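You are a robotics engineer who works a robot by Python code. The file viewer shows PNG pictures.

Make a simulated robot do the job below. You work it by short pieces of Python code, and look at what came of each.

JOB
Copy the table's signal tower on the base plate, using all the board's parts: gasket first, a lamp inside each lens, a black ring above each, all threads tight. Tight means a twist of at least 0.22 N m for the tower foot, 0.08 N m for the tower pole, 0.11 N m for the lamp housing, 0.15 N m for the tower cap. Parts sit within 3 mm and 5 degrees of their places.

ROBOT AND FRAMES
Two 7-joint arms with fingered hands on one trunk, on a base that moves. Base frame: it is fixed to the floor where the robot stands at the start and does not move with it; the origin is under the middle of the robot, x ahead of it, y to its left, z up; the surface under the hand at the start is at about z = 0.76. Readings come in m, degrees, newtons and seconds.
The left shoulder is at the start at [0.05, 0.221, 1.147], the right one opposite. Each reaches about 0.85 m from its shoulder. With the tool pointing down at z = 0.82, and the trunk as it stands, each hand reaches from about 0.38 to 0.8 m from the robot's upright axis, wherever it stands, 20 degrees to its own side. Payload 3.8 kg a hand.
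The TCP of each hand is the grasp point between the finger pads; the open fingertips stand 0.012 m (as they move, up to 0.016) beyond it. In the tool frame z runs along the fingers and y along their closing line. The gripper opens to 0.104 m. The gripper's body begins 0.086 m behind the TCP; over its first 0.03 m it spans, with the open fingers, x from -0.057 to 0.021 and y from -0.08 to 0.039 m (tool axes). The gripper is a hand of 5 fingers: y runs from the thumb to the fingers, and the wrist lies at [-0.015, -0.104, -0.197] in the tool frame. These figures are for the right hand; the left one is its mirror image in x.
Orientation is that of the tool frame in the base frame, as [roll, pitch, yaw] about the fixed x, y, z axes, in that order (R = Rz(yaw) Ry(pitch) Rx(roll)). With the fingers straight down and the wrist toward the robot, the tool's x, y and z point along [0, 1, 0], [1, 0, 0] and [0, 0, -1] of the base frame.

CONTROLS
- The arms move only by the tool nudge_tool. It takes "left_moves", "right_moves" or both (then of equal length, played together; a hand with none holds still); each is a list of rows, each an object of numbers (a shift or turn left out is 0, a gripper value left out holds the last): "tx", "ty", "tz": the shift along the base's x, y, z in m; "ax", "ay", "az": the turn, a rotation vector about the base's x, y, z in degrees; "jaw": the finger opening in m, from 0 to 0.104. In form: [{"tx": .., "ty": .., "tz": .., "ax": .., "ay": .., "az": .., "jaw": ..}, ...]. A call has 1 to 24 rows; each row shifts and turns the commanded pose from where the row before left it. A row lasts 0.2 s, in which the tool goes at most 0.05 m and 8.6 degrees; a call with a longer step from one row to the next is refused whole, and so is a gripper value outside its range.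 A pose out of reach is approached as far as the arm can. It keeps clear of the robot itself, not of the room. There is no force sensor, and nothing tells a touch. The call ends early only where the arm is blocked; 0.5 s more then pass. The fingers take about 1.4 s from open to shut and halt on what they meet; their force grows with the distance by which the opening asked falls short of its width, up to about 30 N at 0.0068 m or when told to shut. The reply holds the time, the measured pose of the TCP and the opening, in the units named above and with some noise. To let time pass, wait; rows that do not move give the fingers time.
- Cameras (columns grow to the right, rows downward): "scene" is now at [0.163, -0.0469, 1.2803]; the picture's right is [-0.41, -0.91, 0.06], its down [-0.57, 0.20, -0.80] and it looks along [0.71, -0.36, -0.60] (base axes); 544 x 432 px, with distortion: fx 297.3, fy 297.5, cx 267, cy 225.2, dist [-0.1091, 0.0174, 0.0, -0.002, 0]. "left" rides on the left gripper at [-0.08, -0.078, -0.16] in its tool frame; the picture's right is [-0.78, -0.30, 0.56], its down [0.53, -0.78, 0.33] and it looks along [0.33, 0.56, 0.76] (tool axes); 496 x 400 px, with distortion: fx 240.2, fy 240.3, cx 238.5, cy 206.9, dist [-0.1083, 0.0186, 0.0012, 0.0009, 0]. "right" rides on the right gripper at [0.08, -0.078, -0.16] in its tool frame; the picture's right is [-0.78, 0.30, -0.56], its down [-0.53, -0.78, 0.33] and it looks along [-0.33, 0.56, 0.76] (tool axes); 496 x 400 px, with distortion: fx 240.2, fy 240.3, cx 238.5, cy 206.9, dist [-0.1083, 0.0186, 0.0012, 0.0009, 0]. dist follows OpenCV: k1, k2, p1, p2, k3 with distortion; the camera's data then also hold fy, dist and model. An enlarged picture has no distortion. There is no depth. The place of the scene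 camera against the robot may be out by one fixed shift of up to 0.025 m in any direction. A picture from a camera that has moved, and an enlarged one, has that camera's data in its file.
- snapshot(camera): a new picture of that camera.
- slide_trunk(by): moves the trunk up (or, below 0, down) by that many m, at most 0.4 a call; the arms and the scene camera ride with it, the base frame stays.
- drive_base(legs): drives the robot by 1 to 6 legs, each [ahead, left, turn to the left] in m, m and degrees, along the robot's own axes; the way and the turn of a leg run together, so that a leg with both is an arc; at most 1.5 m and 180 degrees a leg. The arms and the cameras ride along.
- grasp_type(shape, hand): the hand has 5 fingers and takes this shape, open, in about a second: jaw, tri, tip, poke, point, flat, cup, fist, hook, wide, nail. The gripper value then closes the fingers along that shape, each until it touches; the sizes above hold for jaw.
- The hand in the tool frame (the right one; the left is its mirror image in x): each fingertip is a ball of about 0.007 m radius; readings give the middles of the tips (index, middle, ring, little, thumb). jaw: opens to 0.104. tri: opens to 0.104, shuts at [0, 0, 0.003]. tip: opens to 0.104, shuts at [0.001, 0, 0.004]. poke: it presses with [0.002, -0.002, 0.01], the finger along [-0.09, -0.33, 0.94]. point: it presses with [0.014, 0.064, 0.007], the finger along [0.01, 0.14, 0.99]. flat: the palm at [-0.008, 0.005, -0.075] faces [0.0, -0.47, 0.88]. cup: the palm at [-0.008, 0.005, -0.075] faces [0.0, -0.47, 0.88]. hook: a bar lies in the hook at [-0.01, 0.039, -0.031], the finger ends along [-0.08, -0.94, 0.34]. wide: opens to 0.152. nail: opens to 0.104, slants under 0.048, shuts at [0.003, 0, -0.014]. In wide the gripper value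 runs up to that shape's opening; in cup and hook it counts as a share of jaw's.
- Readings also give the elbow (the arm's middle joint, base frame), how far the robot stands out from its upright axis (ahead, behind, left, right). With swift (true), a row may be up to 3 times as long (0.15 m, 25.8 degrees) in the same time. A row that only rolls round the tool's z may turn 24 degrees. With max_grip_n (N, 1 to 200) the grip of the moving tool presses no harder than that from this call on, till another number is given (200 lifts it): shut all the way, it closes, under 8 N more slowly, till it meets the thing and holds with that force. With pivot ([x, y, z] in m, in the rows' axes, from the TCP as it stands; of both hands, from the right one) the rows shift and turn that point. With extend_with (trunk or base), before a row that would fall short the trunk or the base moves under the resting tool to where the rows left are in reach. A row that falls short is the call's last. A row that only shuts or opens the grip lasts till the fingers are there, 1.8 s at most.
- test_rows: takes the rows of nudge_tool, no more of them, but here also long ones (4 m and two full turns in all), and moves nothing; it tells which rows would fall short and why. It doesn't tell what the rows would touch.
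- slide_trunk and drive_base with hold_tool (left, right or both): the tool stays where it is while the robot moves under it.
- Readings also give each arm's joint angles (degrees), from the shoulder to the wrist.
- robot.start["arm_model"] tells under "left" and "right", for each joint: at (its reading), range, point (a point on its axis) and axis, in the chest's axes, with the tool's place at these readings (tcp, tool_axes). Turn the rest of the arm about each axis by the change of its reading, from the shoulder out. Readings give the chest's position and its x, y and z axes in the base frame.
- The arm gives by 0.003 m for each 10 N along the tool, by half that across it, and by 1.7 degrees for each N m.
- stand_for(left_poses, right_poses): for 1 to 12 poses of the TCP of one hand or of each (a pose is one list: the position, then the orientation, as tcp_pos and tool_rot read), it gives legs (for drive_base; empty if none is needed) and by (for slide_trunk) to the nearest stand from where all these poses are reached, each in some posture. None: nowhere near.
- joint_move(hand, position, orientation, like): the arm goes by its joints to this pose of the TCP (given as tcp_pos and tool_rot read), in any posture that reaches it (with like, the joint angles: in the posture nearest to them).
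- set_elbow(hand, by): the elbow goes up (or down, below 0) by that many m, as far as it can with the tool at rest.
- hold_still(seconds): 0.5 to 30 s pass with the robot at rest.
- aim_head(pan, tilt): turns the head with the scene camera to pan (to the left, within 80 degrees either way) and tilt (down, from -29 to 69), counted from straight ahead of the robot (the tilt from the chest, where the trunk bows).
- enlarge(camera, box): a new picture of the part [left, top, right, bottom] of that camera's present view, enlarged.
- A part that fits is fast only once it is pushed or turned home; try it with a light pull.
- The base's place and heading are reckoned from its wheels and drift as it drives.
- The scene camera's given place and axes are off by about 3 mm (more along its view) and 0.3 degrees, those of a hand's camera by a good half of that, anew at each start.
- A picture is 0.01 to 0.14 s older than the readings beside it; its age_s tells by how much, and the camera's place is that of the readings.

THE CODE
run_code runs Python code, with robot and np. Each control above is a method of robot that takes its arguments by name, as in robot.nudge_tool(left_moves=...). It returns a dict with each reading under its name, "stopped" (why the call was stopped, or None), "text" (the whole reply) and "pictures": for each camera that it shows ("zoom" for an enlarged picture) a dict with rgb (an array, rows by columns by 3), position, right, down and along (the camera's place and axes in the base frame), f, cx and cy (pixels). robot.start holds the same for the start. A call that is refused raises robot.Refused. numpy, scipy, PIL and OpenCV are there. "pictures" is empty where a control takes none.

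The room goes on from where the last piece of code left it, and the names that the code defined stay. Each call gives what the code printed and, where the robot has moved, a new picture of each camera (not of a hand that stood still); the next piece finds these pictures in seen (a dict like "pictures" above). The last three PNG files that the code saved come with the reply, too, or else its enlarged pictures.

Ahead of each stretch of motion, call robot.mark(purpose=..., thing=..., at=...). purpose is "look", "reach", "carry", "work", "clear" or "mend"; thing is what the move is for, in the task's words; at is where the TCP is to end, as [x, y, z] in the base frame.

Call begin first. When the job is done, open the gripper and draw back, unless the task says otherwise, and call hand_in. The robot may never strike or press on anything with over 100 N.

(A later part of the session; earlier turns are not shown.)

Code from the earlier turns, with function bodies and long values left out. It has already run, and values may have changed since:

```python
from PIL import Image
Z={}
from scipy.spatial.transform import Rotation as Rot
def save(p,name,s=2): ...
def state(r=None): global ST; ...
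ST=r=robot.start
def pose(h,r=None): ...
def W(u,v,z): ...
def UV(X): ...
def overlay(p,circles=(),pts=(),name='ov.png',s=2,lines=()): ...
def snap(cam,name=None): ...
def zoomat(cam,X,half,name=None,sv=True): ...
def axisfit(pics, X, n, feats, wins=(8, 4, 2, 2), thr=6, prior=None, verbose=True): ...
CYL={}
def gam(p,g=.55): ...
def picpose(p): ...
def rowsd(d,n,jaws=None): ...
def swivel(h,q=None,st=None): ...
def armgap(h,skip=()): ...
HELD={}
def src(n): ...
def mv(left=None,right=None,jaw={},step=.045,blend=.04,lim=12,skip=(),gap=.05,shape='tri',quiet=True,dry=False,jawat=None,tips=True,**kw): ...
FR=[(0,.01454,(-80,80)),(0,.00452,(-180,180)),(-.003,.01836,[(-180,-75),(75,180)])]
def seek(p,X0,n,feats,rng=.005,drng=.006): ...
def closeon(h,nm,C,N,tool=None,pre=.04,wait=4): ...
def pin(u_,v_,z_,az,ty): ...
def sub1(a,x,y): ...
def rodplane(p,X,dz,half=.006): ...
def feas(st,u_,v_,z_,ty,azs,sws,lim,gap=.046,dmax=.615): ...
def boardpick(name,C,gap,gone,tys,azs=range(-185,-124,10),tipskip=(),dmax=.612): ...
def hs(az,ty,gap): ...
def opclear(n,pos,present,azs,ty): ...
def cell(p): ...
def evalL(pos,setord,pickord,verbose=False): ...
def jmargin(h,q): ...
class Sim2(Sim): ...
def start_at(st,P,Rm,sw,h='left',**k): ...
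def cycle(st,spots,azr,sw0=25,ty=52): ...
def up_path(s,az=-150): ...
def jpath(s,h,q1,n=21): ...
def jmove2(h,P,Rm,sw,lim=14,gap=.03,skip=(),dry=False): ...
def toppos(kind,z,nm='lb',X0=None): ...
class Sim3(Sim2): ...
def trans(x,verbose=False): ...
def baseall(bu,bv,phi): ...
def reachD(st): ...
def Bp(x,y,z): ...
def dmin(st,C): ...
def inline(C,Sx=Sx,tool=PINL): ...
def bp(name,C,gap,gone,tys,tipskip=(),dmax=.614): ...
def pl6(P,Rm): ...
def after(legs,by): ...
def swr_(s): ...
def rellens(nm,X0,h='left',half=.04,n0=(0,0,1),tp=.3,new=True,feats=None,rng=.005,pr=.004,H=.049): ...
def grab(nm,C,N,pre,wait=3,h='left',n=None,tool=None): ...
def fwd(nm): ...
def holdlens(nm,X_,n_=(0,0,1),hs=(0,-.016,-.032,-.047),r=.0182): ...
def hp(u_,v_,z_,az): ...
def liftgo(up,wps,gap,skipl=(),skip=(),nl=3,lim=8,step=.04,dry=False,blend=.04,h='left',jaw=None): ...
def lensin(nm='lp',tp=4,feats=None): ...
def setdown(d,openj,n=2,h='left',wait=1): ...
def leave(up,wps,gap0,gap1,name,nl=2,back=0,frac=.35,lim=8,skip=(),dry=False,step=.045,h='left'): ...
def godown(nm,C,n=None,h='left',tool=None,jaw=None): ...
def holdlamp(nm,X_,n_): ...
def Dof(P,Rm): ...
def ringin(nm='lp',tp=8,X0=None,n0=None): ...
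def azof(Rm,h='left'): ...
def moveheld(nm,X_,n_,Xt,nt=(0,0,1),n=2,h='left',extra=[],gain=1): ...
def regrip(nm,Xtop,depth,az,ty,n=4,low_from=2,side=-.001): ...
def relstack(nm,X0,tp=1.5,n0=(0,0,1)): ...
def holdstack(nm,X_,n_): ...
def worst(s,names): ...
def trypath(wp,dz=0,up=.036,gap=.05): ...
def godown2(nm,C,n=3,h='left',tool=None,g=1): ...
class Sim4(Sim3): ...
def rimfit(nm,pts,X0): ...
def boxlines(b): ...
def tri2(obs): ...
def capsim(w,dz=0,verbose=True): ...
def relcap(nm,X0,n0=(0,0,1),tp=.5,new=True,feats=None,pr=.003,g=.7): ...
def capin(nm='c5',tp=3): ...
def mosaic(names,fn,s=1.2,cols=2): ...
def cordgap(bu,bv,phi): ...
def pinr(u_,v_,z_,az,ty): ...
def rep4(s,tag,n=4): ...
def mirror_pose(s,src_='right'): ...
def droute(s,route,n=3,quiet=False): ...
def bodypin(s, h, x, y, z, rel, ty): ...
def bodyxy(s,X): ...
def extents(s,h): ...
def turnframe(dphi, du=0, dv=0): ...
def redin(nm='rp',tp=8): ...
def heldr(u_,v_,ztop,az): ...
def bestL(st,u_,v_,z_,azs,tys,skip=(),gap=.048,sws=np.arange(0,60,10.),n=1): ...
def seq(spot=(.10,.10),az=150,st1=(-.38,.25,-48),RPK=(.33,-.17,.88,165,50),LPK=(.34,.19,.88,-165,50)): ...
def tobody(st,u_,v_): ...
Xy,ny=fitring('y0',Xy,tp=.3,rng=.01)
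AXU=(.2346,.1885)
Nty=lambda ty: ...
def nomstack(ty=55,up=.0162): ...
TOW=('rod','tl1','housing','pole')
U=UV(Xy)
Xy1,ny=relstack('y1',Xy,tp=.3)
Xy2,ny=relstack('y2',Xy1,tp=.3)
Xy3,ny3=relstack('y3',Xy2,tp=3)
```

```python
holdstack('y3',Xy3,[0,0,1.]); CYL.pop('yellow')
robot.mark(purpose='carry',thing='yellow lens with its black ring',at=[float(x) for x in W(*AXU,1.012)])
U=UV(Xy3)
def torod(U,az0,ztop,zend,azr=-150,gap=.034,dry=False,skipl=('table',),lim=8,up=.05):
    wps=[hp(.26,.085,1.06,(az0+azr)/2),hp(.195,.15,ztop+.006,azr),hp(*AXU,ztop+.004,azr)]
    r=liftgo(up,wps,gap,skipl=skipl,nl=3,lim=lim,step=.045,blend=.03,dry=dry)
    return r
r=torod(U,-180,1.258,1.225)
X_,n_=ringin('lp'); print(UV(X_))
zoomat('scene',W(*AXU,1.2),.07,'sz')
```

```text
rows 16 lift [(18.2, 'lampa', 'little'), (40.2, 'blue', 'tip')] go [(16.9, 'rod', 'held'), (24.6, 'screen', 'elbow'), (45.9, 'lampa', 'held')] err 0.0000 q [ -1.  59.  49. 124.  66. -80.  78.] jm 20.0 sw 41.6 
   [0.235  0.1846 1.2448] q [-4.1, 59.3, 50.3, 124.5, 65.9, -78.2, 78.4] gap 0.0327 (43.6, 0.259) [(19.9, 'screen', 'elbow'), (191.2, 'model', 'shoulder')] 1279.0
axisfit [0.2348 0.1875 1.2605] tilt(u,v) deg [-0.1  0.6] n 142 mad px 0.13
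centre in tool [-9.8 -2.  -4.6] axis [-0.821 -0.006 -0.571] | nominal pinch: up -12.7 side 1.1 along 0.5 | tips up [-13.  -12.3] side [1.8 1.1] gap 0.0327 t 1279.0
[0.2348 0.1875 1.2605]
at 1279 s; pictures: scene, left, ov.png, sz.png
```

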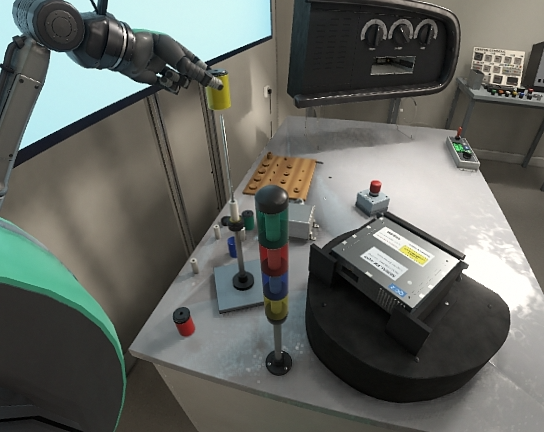

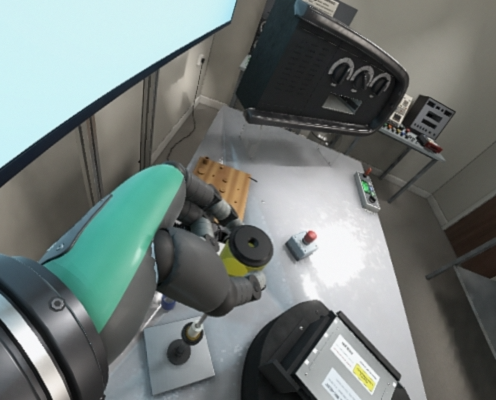

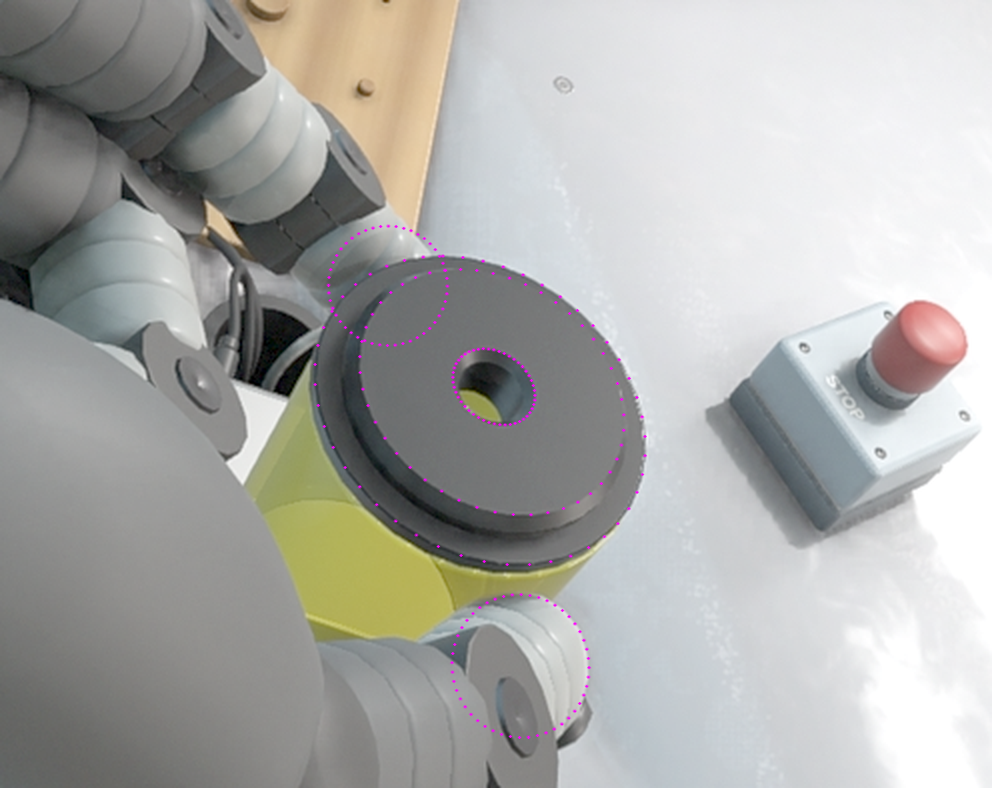

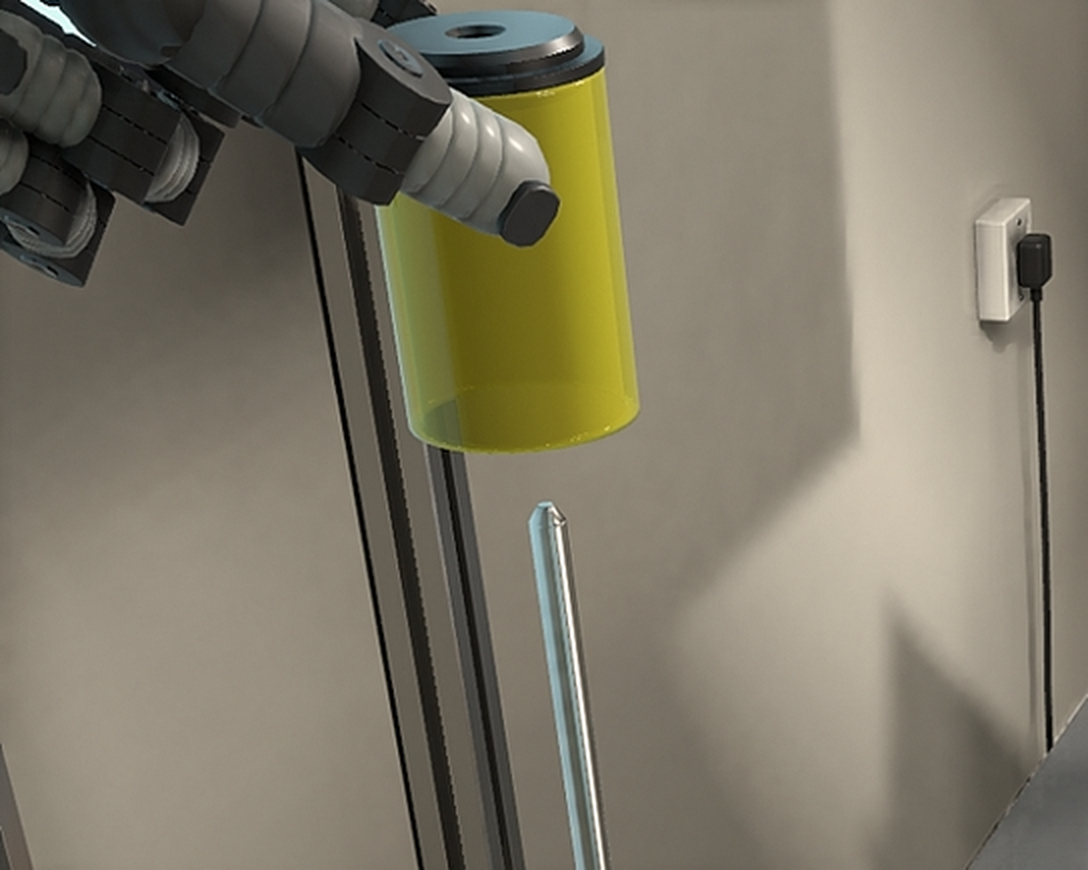

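```python
for dz in (0,-.04,-.08):
    s=Sim4(held=HELD,gap=.034,shape='tip',skip=TOW)
    if dz: s.elbow('el','left',dz); rep4(s,'el',2)
    s.arms('dn',left=[hp(*AXU,1.028,-150)]); rep4(s,'dz %.2f'%dz,3)
    s.held={}; s.gap=.048; s.skip=(); s.arms('off',left=[pin(.19,.14,1.02,-152,55),pin(.23,.06,.90,-168,55),pin(.2496,.048,.835,-170,55)]); rep4(s,'   lamp a',3)
Xb=toppos('brass',.9762); print(UV(Xb),UV(X_-n_*.054))
```

```text
dz 0.00 err 0.0000 [(33.2, 'screen', 'l', 'elbow'), (72.4, 'cab', '', 'base'), (110.6, 'bench', 'r', 'elbow')] self {'l': 158.2, 'r': 24.8} sw 41.4 35.7 L [0.24 0.19 1.01] [-21.  30.  39. 124.  51. -52.  59.] R [-0.1   0.69  0.84]
   lamp a err 0.0000 [(19.0, 'tl1', 'l', 'tip'), (24.5, 'rod', 'l', 'tip'), (27.3, 'lampa', 'l', 'tip')] self {'l': 104.6, 'r': 24.8} sw 39.2 35.7 L [0.25 0.04 0.84] [-20.  19.  38.  96.  49. -27.  45.] R [-0.1   0.69  0.84]
el err 0.0000 [(22.8, 'screen', 'l', 'elbow'), (72.4, 'cab', '', 'base')] self {'l': 233.2, 'r': 24.8} sw 28.0 35.7 L [0.24 0.19 1.24] [ 14.  49.  42. 125.  58. -90.  72.] R [-0.1   0.69  0.84]
dz -0.04 err 0.0000 [(72.4, 'cab', '', 'base'), (94.0, 'screen', 'l', 'elbow'), (110.6, 'bench', 'r', 'elbow')] self {'l': 106.0, 'r': 24.8} sw 24.9 35.7 L [0.24 0.19 1.01] [-11.  18.  41. 124.  48. -62.  48.] R [-0.1   0.69  0.84]
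   lamp a err 0.0000 [(19.0, 'tl1', 'l', 'tip'), (24.5, 'rod', 'l', 'tip'), (27.3, 'lampa', 'l', 'tip')] self {'l': 61.7, 'r': 24.8} sw 22.9 35.7 L [0.25 0.04 0.84] [-11.  10.  46.  96.  50. -36.  30.] R [-0.1   0.69  0.84]
el err 0.0000 [(22.8, 'screen', 'l', 'elbow'), (72.4, 'cab', '', 'base')] self {'l': 168.0, 'r': 24.8} sw 0.0 35.7 L [0.24 0.19 1.24] [  35.   29.   39.  125.   40. -107.   57.] R [-0.1   0.69  0.84]
dz -0.08 err 0.0000 [(72.4, 'cab', '', 'base'), (110.6, 'bench', 'r', 'elbow'), (111.2, 'table', 'r', 'tip')] self {'l': 25.8, 'r': 24.8} sw -0.2 35.7 L [0.24 0.19 1.01] [  6.   2.  48. 124.  40. -77.  32.] R [-0.1   0.69  0.84]
   lamp a err 0.0000 [(19.0, 'tl1', 'l', 'tip'), (24.5, 'rod', 'l', 'tip'), (27.3, 'lampa', 'l', 'tip')] self {'l': 5.4, 'r': 24.8} sw -1.5 35.7 L [0.25 0.04 0.84] [  4.  -2.  60.  96.  45. -49.  13.] R [-0.1   0.69  0.84]
circle [0.2341 0.1902 0.9762] dia 23.00 n 72 mad 0.02
[0.2341 0.1902 0.9762] [0.2349 0.1869 1.2065]
at 1279 s; pictures: ov.png
```

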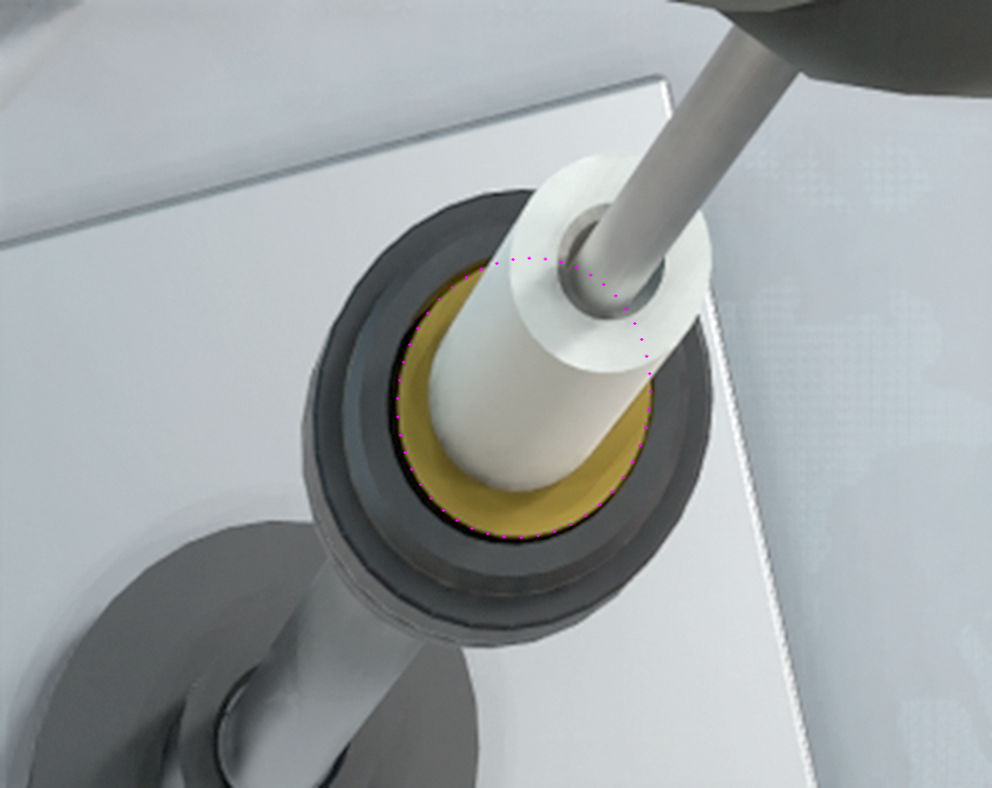

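```python
state(robot.set_elbow(hand='left',by=-.055)); print(swivel('left'),armgap('left'),ST['time'])
L=[picpose(snap('left')) for i in range(4)]
print([UV(p[0]).round(4).tolist() for p in L],[Rot.from_matrix(p[1]).as_euler('xyz',degrees=True).round(2).tolist() for p in L], UV(pose('left')[0]))
X_,n_=ringin('lp'); Xb=toppos('brass',.9762); print(UV(X_),UV(Xb))
print(picpose('lp')[0]-picpose('lb')[0])
```

```text
(18.9, 0.259) [(110.6, 'screen', 'fore'), (191.2, 'model', 'shoulder')] 1280.3
[[0.2357, 0.1847, 1.2455], [0.2357, 0.1847, 1.2455], [0.2357, 0.1847, 1.2455], [0.2357, 0.1847, 1.2455]] [[179.77, 54.75, 87.49], [179.77, 54.75, 87.49], [179.77, 54.75, 87.49], [179.77, 54.75, 87.49]] [0.2351 0.1844 1.2445]
axisfit [0.2349 0.1874 1.2603] tilt(u,v) deg [-0.2  0.6] n 143 mad px 0.13
centre in tool [-9.8 -2.  -4.6] axis [-0.821 -0.005 -0.571] | nominal pinch: up -12.7 side 1.0 along 0.5 | tips up [-13.1 -12.4] side [1.7 1. ] gap 0.0327 t 1280.3
circle [0.2341 0.1902 0.9762] dia 23.03 n 70 mad 0.02
[0.2349 0.1874 1.2603] [0.2341 0.1902 0.9762]
[0. 0. 0.]
at 1280 s; pictures: scene, ov.png
```

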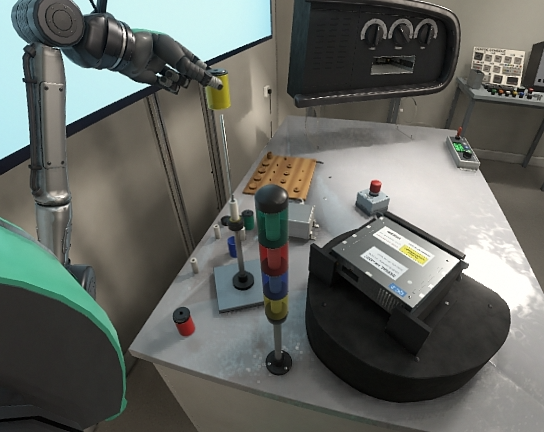

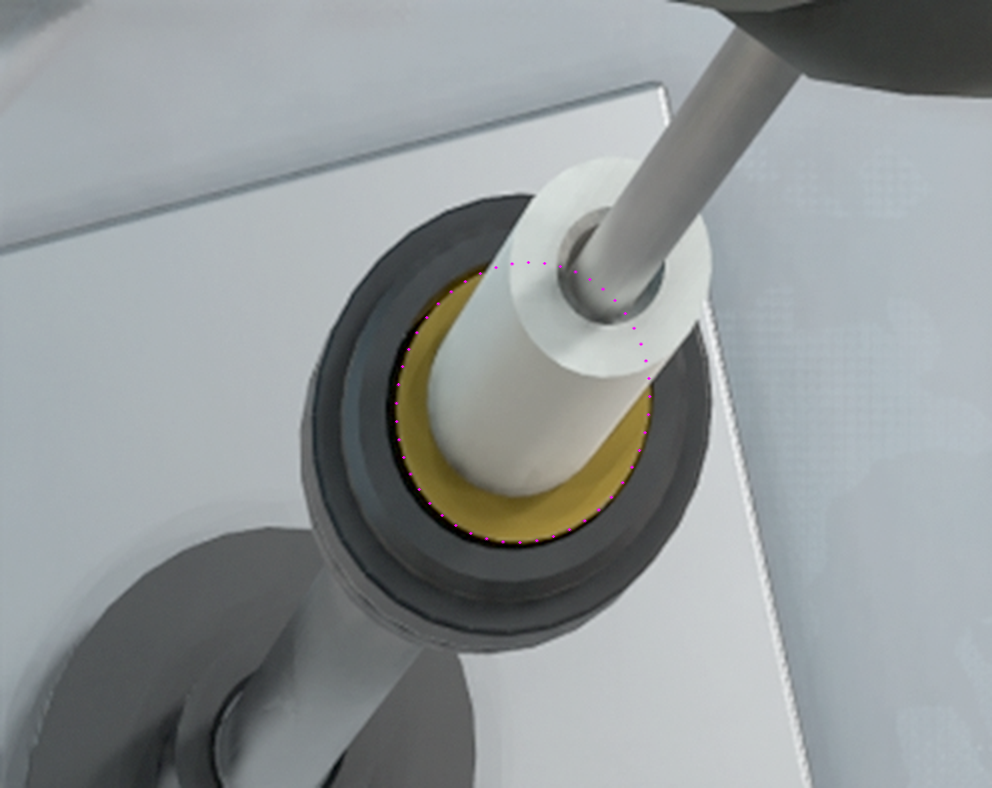

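```python
AX=Xb[:2].copy(); AXU=tuple(UV(Xb)[:2])
r=moveheld('lp',X_,n_,np.r_[AX,1.218],n=3)
X_,n_=ringin('lp'); print(UV(X_))
Image.open('ov.png').save('ov1.png')
zoomat('scene',W(*AXU,1.175),.055,'sz')
```

```text
1281.4 gap 0.0329 None
axisfit [0.2333 0.1904 1.2181] tilt(u,v) deg [ 0.7 -0.7] n 143 mad px 0.15
centre in tool [-10.1  -1.8  -4.7] axis [-0.818  0.008 -0.575] | nominal pinch: up -12.9 side 0.9 along 0.3 | tips up [-13.  -12.9] side [1.6 0.9] gap 0.0329 t 1281.4
[0.2333 0.1904 1.2181]
at 1281 s; pictures: scene, left, ov.png, ov1.png, sz.png
```

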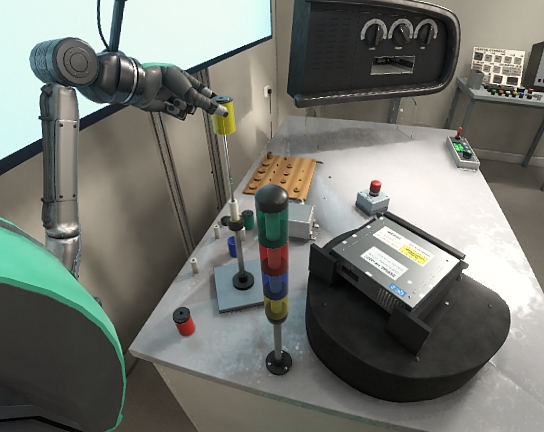

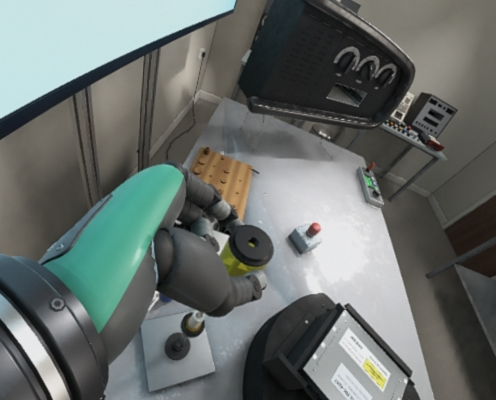

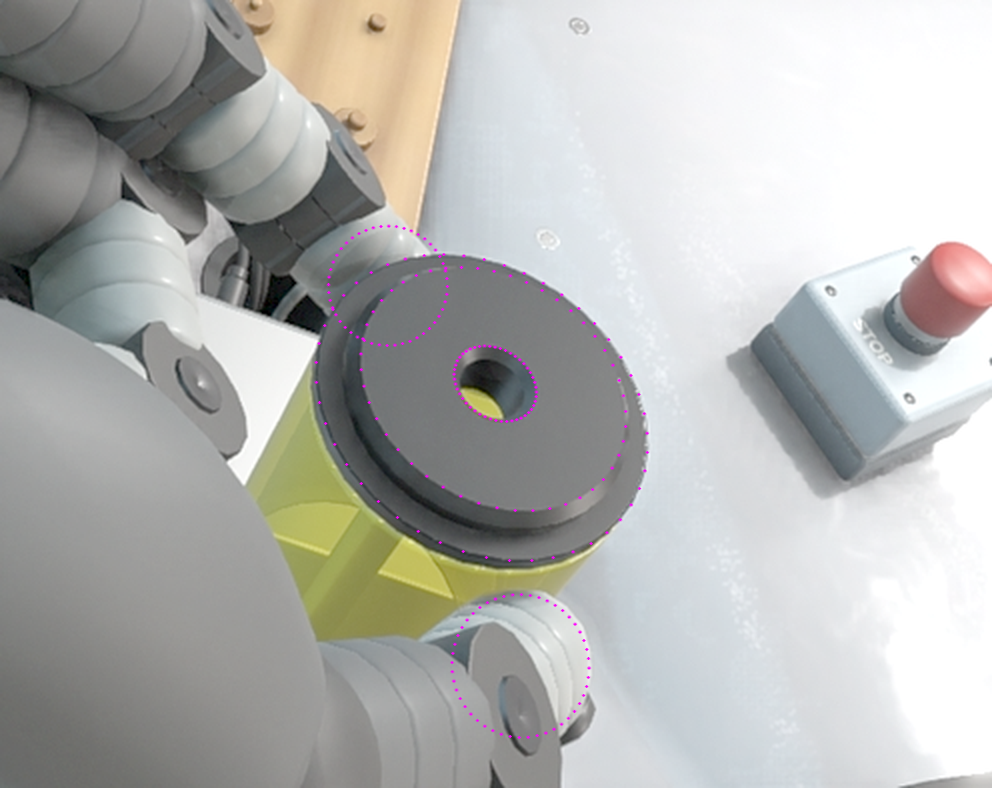

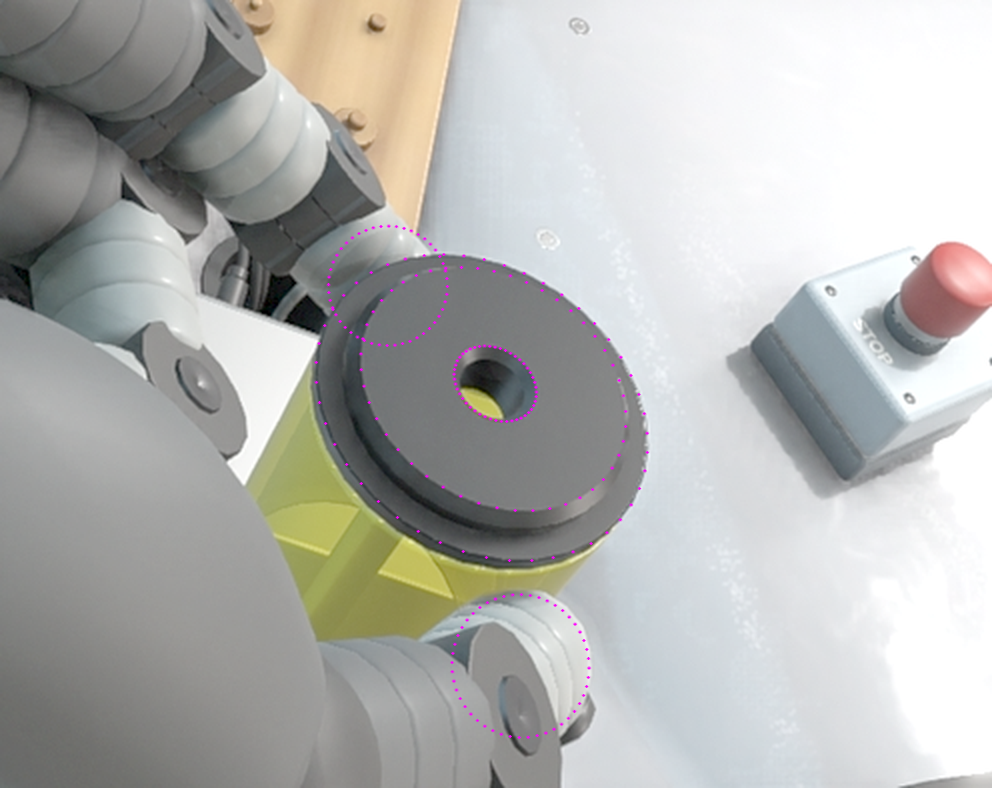

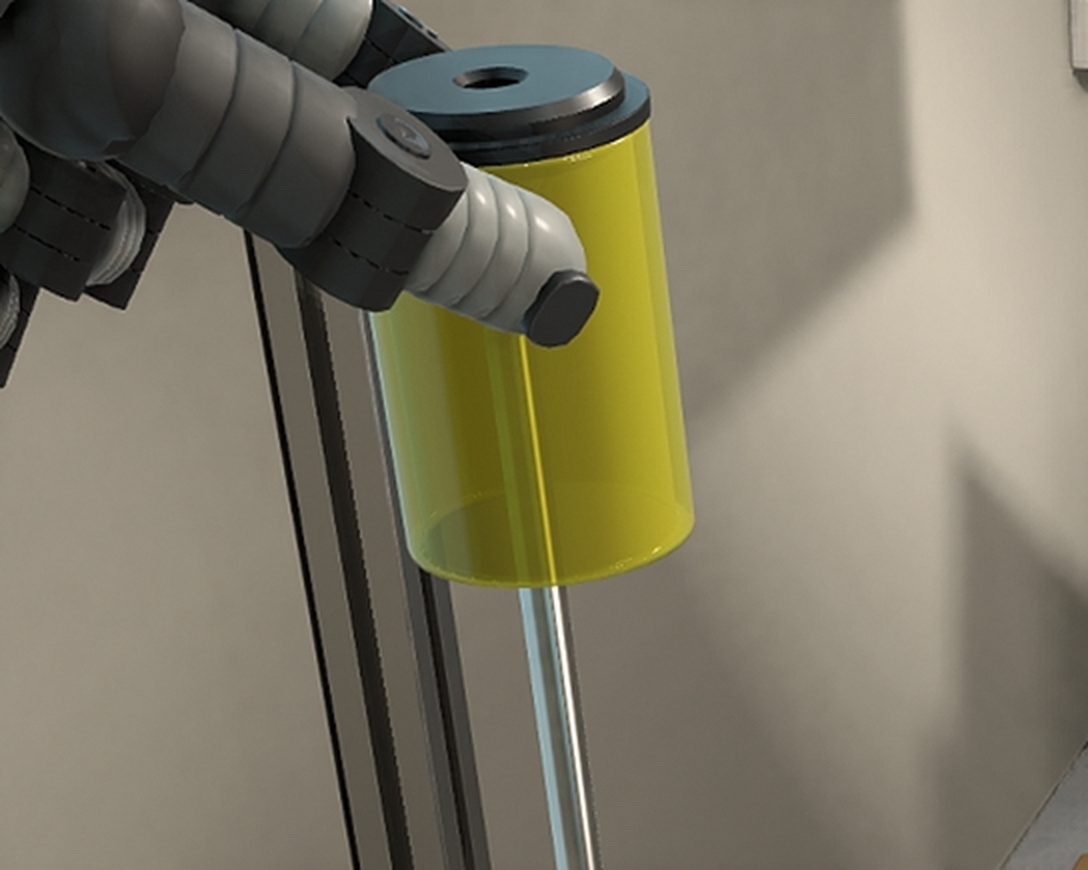

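```python
SOFF=np.zeros(3)
def scenering(X_,n_,nm='sz',half=.055,dzc=-.04,feats=None):
    global SOFF
    zoomat('scene',X_+SOFF+[0,0,dzc],half,nm,sv=False); p=gam(nm,.7); feats=feats or FR
    X0=seek(p,X_+SOFF,n_,feats,.008); Xs,ns=axisfit([p],X0,n_,feats,wins=(2.5,2,2),thr=2.5,prior=([.003]*3,.7)); return Xs,ns
def lineup(X_,n_,nm='lp',dzh=(-.05,-.038),dzs=(-.085,-.066),hole=.006):
    Xs,ns=scenering(X_,n_); 
    n1,d1=rodplane('sz',Xs,dzs); n2,d2=rodplane(gam(nm,1),X_,dzh,half=.004)
    e1=d1-n1@(Xs-ns*hole); e2=d2-n2@(X_-n_*hole); A=np.array([n1[:2],n2[:2]]); dl=np.linalg.solve(A,[e1,e2])
    print('scene %.1f hand %.1f  angle %.0f'%(e1*1e3,e2*1e3,np.degrees(np.arccos(abs(n1@n2)))),'move xy mm',(dl*1e3).round(1),'uv',((UV(X_+np.r_[dl,0])-UV(X_))[:2]*1e3).round(1),'scene-hand',((Xs-X_)*1e3).round(1))
    overlay(gam('sz',.7),circles=[(Xs,.01454,ns),(Xs,.00452,ns),(Xs-ns*.003,.01836,ns),(Xs-ns*.0545,.0182,ns)],name='ovs.png') if 'name' in overlay.__code__.co_varnames else None
    return np.r_[dl,0],A,np.array([e1,e2])
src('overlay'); print(FR)
dl,A2_,e2_=lineup(X_,n_)
Xb=toppos('brass',.9762); print('brass-ring',((Xb-X_)[:2]*1e3).round(1))
```

```text
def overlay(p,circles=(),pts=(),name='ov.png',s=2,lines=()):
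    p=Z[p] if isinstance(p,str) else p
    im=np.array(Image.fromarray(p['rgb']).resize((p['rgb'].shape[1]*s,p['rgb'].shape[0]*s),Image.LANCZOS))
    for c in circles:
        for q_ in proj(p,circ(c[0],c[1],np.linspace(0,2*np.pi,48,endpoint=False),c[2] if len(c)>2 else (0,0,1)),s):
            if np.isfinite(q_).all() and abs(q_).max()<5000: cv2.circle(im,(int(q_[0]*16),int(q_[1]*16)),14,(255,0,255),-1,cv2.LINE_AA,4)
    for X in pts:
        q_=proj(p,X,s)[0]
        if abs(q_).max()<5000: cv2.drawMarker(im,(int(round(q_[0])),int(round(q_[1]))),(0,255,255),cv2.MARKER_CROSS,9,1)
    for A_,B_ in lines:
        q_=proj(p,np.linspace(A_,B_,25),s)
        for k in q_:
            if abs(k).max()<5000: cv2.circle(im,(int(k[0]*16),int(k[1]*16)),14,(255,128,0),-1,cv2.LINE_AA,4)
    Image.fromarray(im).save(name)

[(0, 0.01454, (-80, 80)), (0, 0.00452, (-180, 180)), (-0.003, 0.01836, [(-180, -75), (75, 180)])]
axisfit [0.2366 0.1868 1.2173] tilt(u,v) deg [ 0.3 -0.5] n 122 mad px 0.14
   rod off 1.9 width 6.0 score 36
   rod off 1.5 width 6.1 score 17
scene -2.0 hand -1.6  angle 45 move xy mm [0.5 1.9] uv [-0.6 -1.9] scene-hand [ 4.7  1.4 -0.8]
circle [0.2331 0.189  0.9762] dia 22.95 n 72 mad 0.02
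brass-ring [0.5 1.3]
at 1281 s; pictures: ovs.png, ov.png
```

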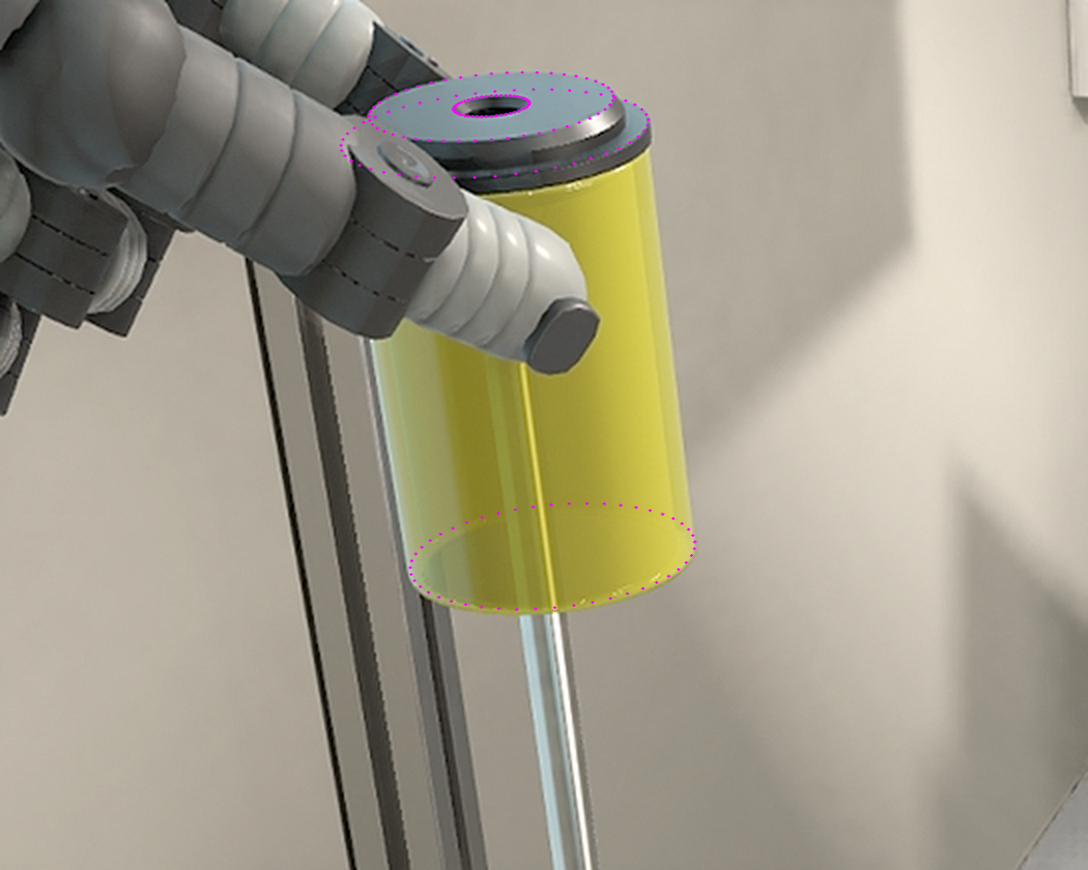

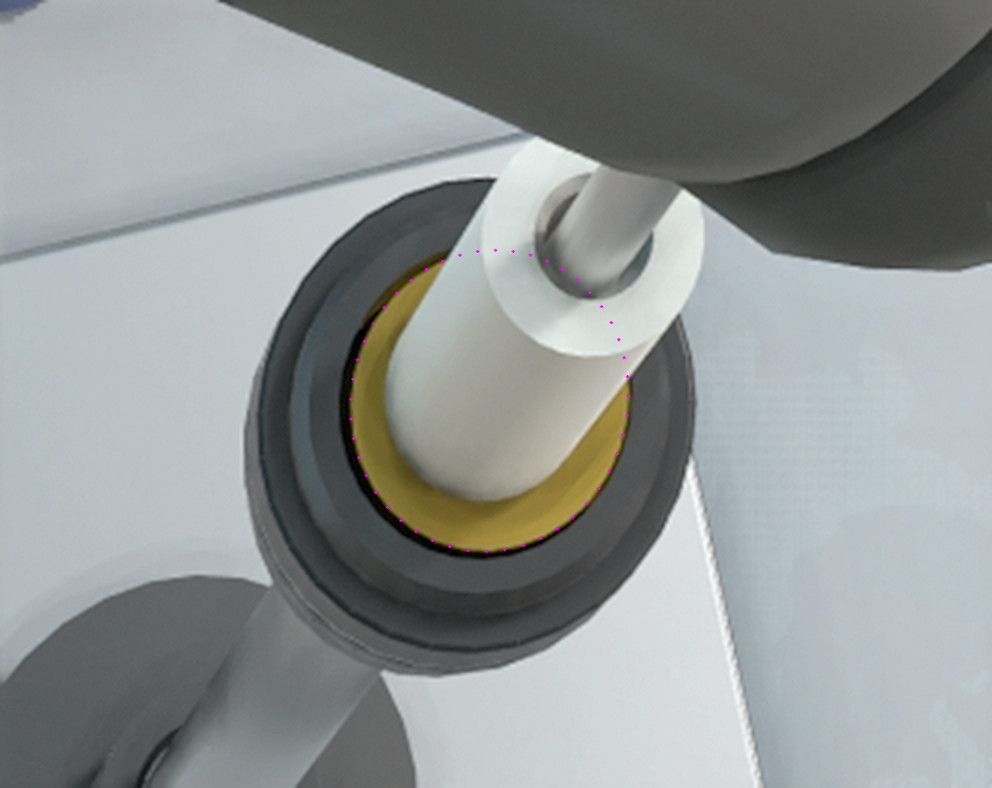

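```python
SOFF=np.array([.0047,.0014,-.0008])
r=robot.nudge_tool(left_moves=rowsd(np.array([.0005,.0018,-.013]),2)); state(r)
X_,n_=ringin('lp'); print(UV(X_)); dl,A2_,e2_=lineup(X_,n_)
```

```text
axisfit [0.2327 0.1893 1.2054] tilt(u,v) deg [ 0.8 -0.7] n 142 mad px 0.13
centre in tool [-10.1  -1.8  -4.6] axis [-0.818  0.008 -0.575] | nominal pinch: up -12.9 side 0.9 along 0.3 | tips up [-12.9 -12.9] side [1.5 0.9] gap 0.0329 t 1282.1
[0.2327 0.1893 1.2054]
axisfit [0.2352 0.1852 1.2046] tilt(u,v) deg [ 0.4 -0.6] n 123 mad px 0.13
   rod off 0.0 width 6.0 score 34
   rod off -0.2 width 6.2 score 4
scene -0.0 hand 0.1  angle 46 move xy mm [-0.2  0.1] uv [-0.2  0. ] scene-hand [ 4.3  2.2 -0.8]
at 1282 s; pictures: scene, left, ov.png, ovs.png
```

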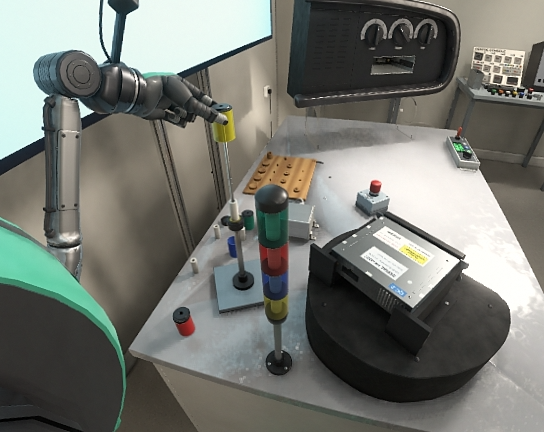

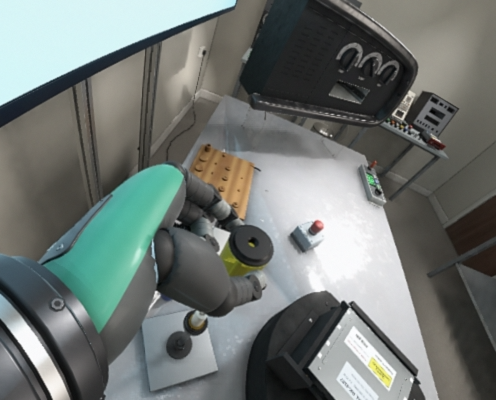

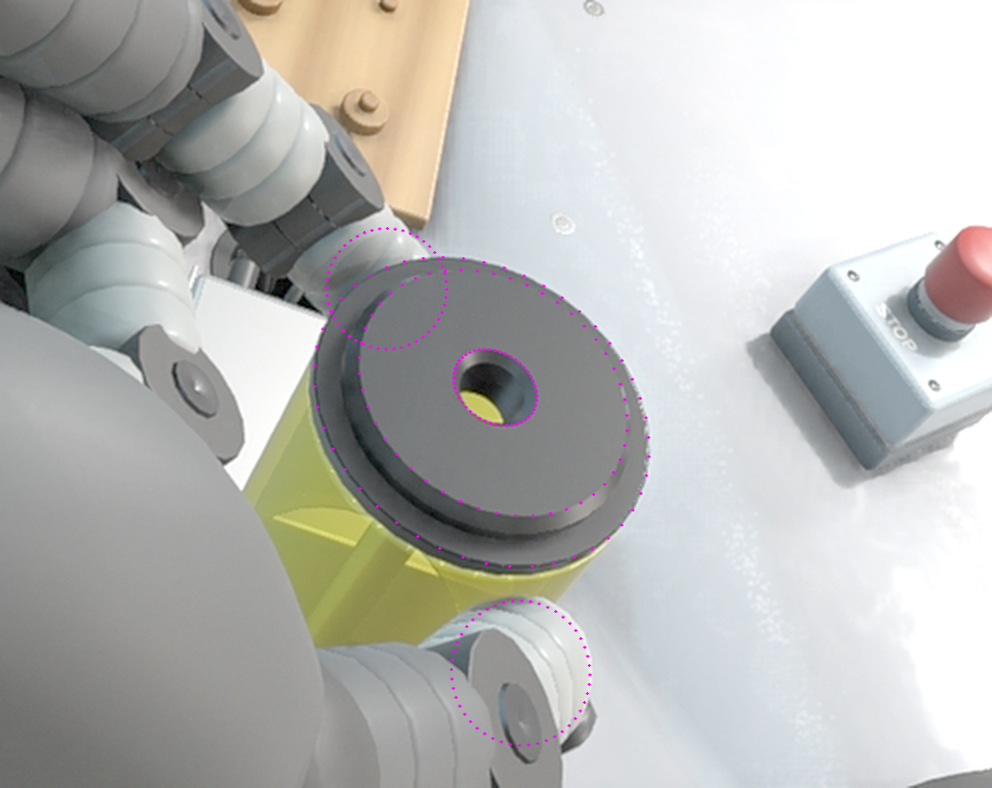

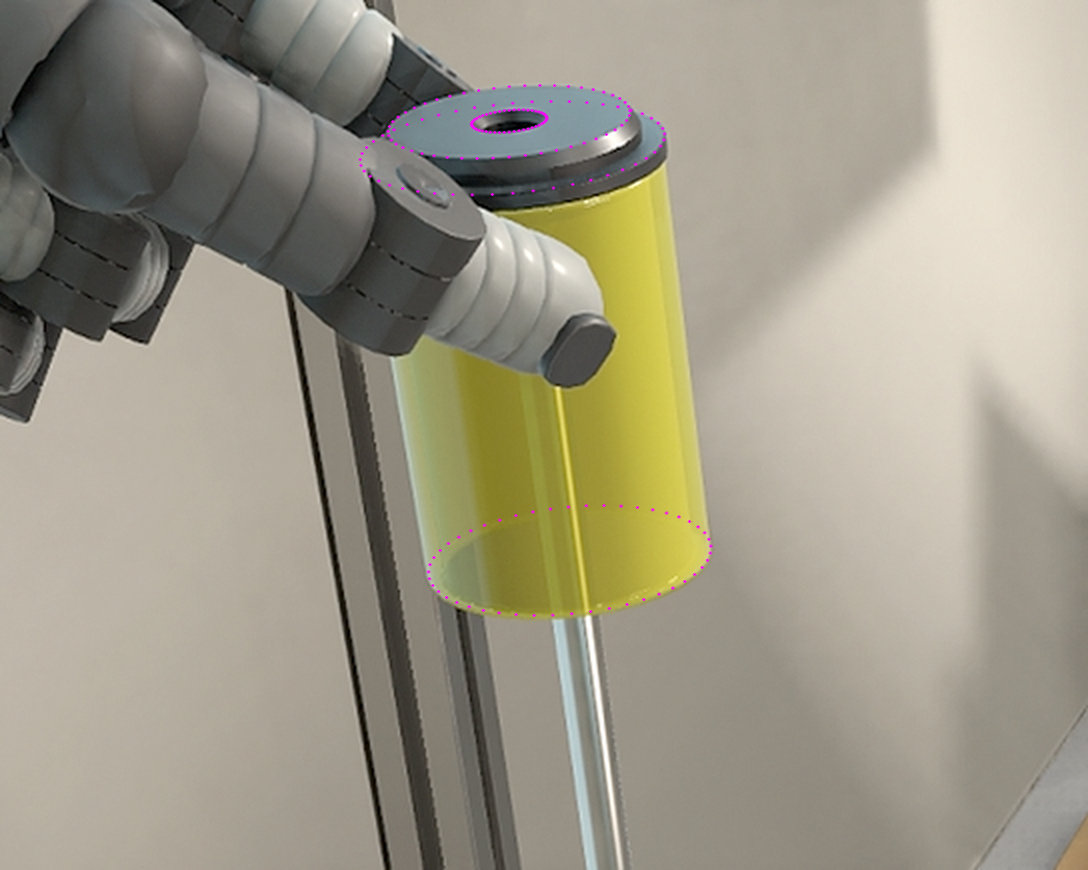

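```python
r=robot.nudge_tool(left_moves=rowsd(np.array([-.0001,0,-.028]),4)); state(r)
X_,n_=ringin('lp'); print(UV(X_)); Xs,ns=scenering(X_,n_); save(Z['sz'],'sz.png')
```

```text
axisfit [0.2334 0.1885 1.1775] tilt(u,v) deg [ 0.8 -0.5] n 134 mad px 0.17
centre in tool [-9.9 -1.7 -5. ] axis [-0.819  0.007 -0.574] | nominal pinch: up -13.0 side 1.3 along 0.2 | tips up [-13.1 -12.9] side [2.  1.3] gap 0.0329 t 1283.3
[0.2334 0.1885 1.1775]
axisfit [0.235  0.1848 1.176 ] tilt(u,v) deg [ 0.4 -0.6] n 122 mad px 0.16
at 1283 s; pictures: scene, left, ov.png, sz.png
```

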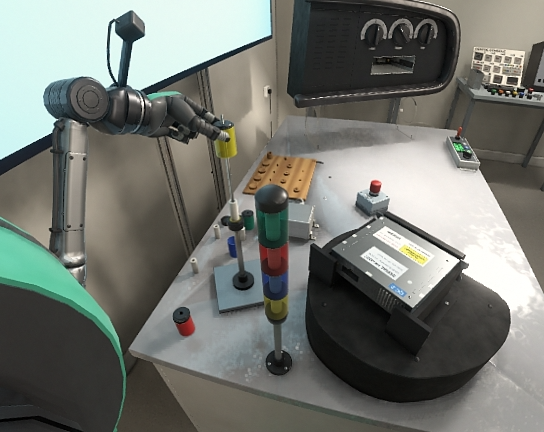

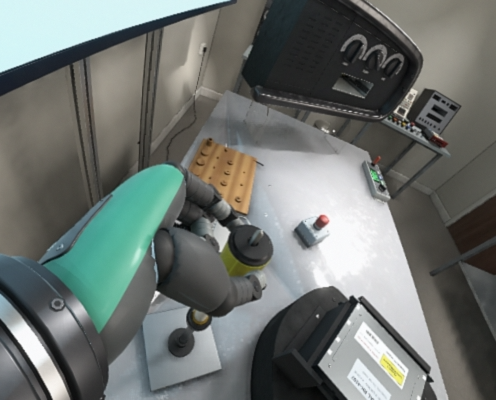

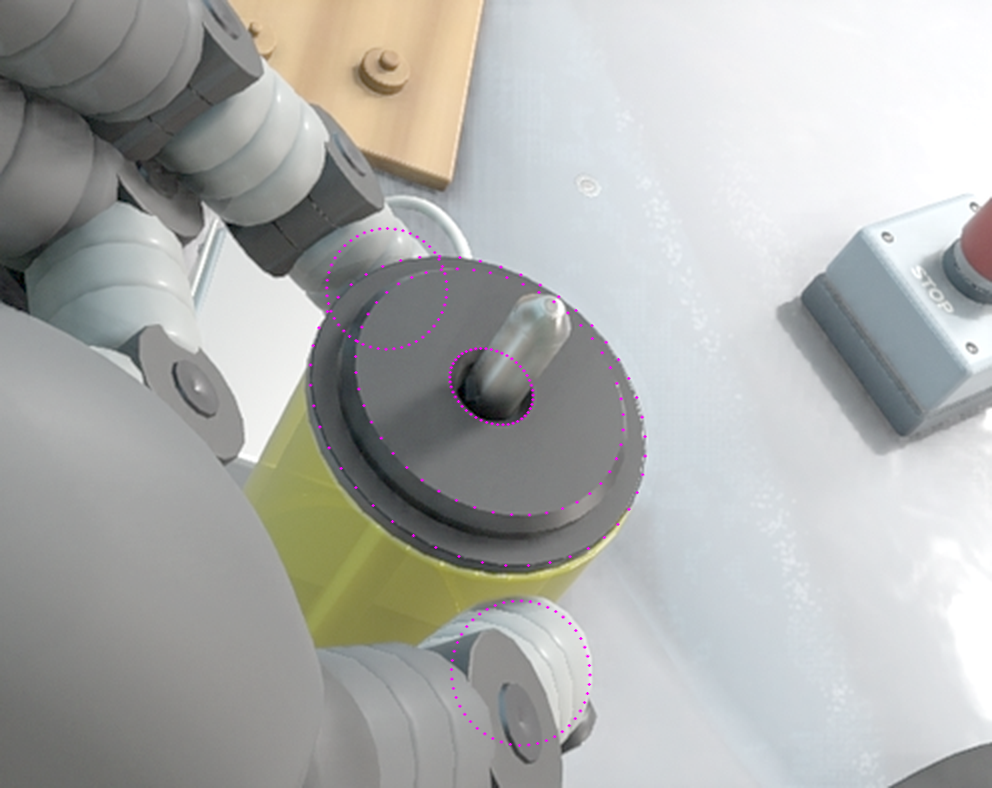

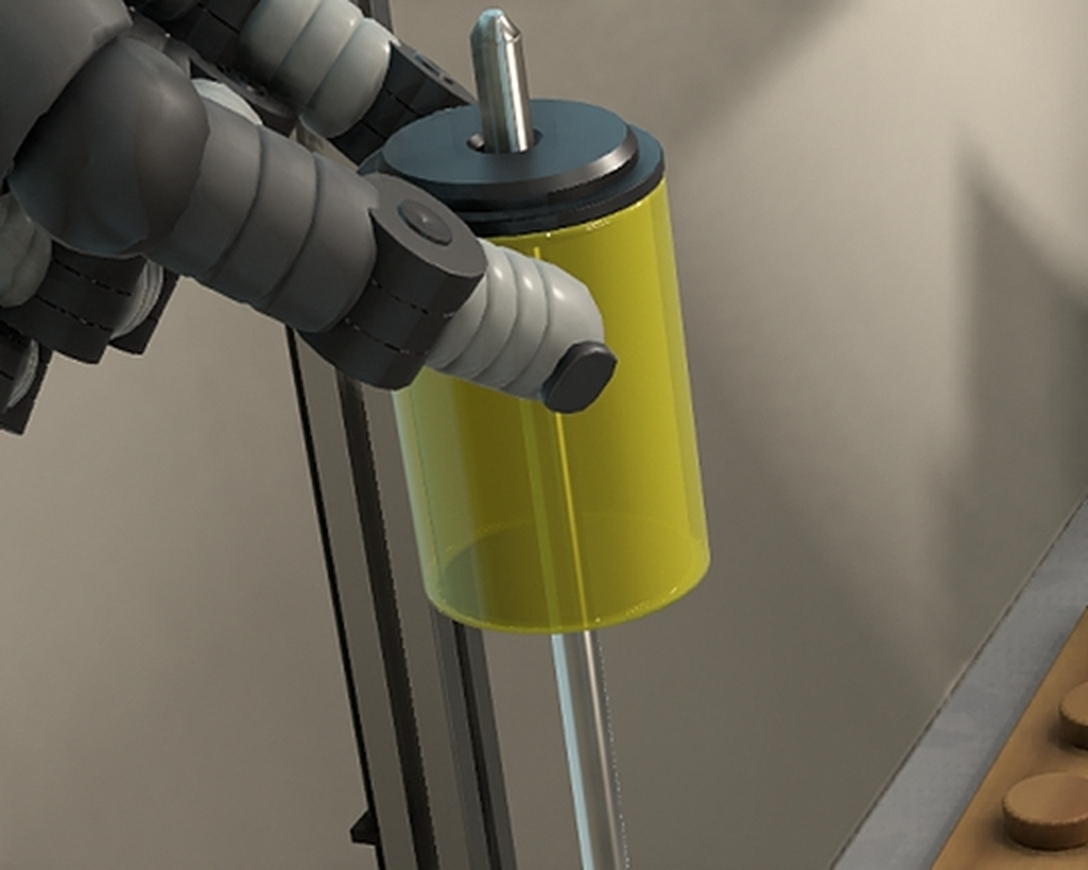

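```python
nm_=n_+ns; nm_/=np.linalg.norm(nm_)
r=moveheld('lp',X_,nm_,np.r_[X_[:2],1.038]-fwd('lp')*.0003,n=7)
X_,n_=ringin('lp'); print(UV(X_),swivel('left')); Xs,ns=scenering(X_,n_); save(Z['sz'],'sz.png')
```

```text
1285.4 gap 0.0332 None
axisfit [0.233  0.1898 1.0356] tilt(u,v) deg [0.2 0. ] n 132 mad px 0.16
centre in tool [-10.1  -3.5  -5. ] axis [-0.818  0.007 -0.575] | nominal pinch: up -13.1 side 1.1 along 2.0 | tips up [-13.2 -13.1] side [1.8 1.1] gap 0.0332 t 1285.4
[0.233  0.1898 1.0356] (17.0, 0.26)
axisfit [0.2342 0.1855 1.0358] tilt(u,v) deg [-0.3 -0.1] n 134 mad px 0.19
at 1285 s; pictures: scene, left, ov.png, sz.png
```

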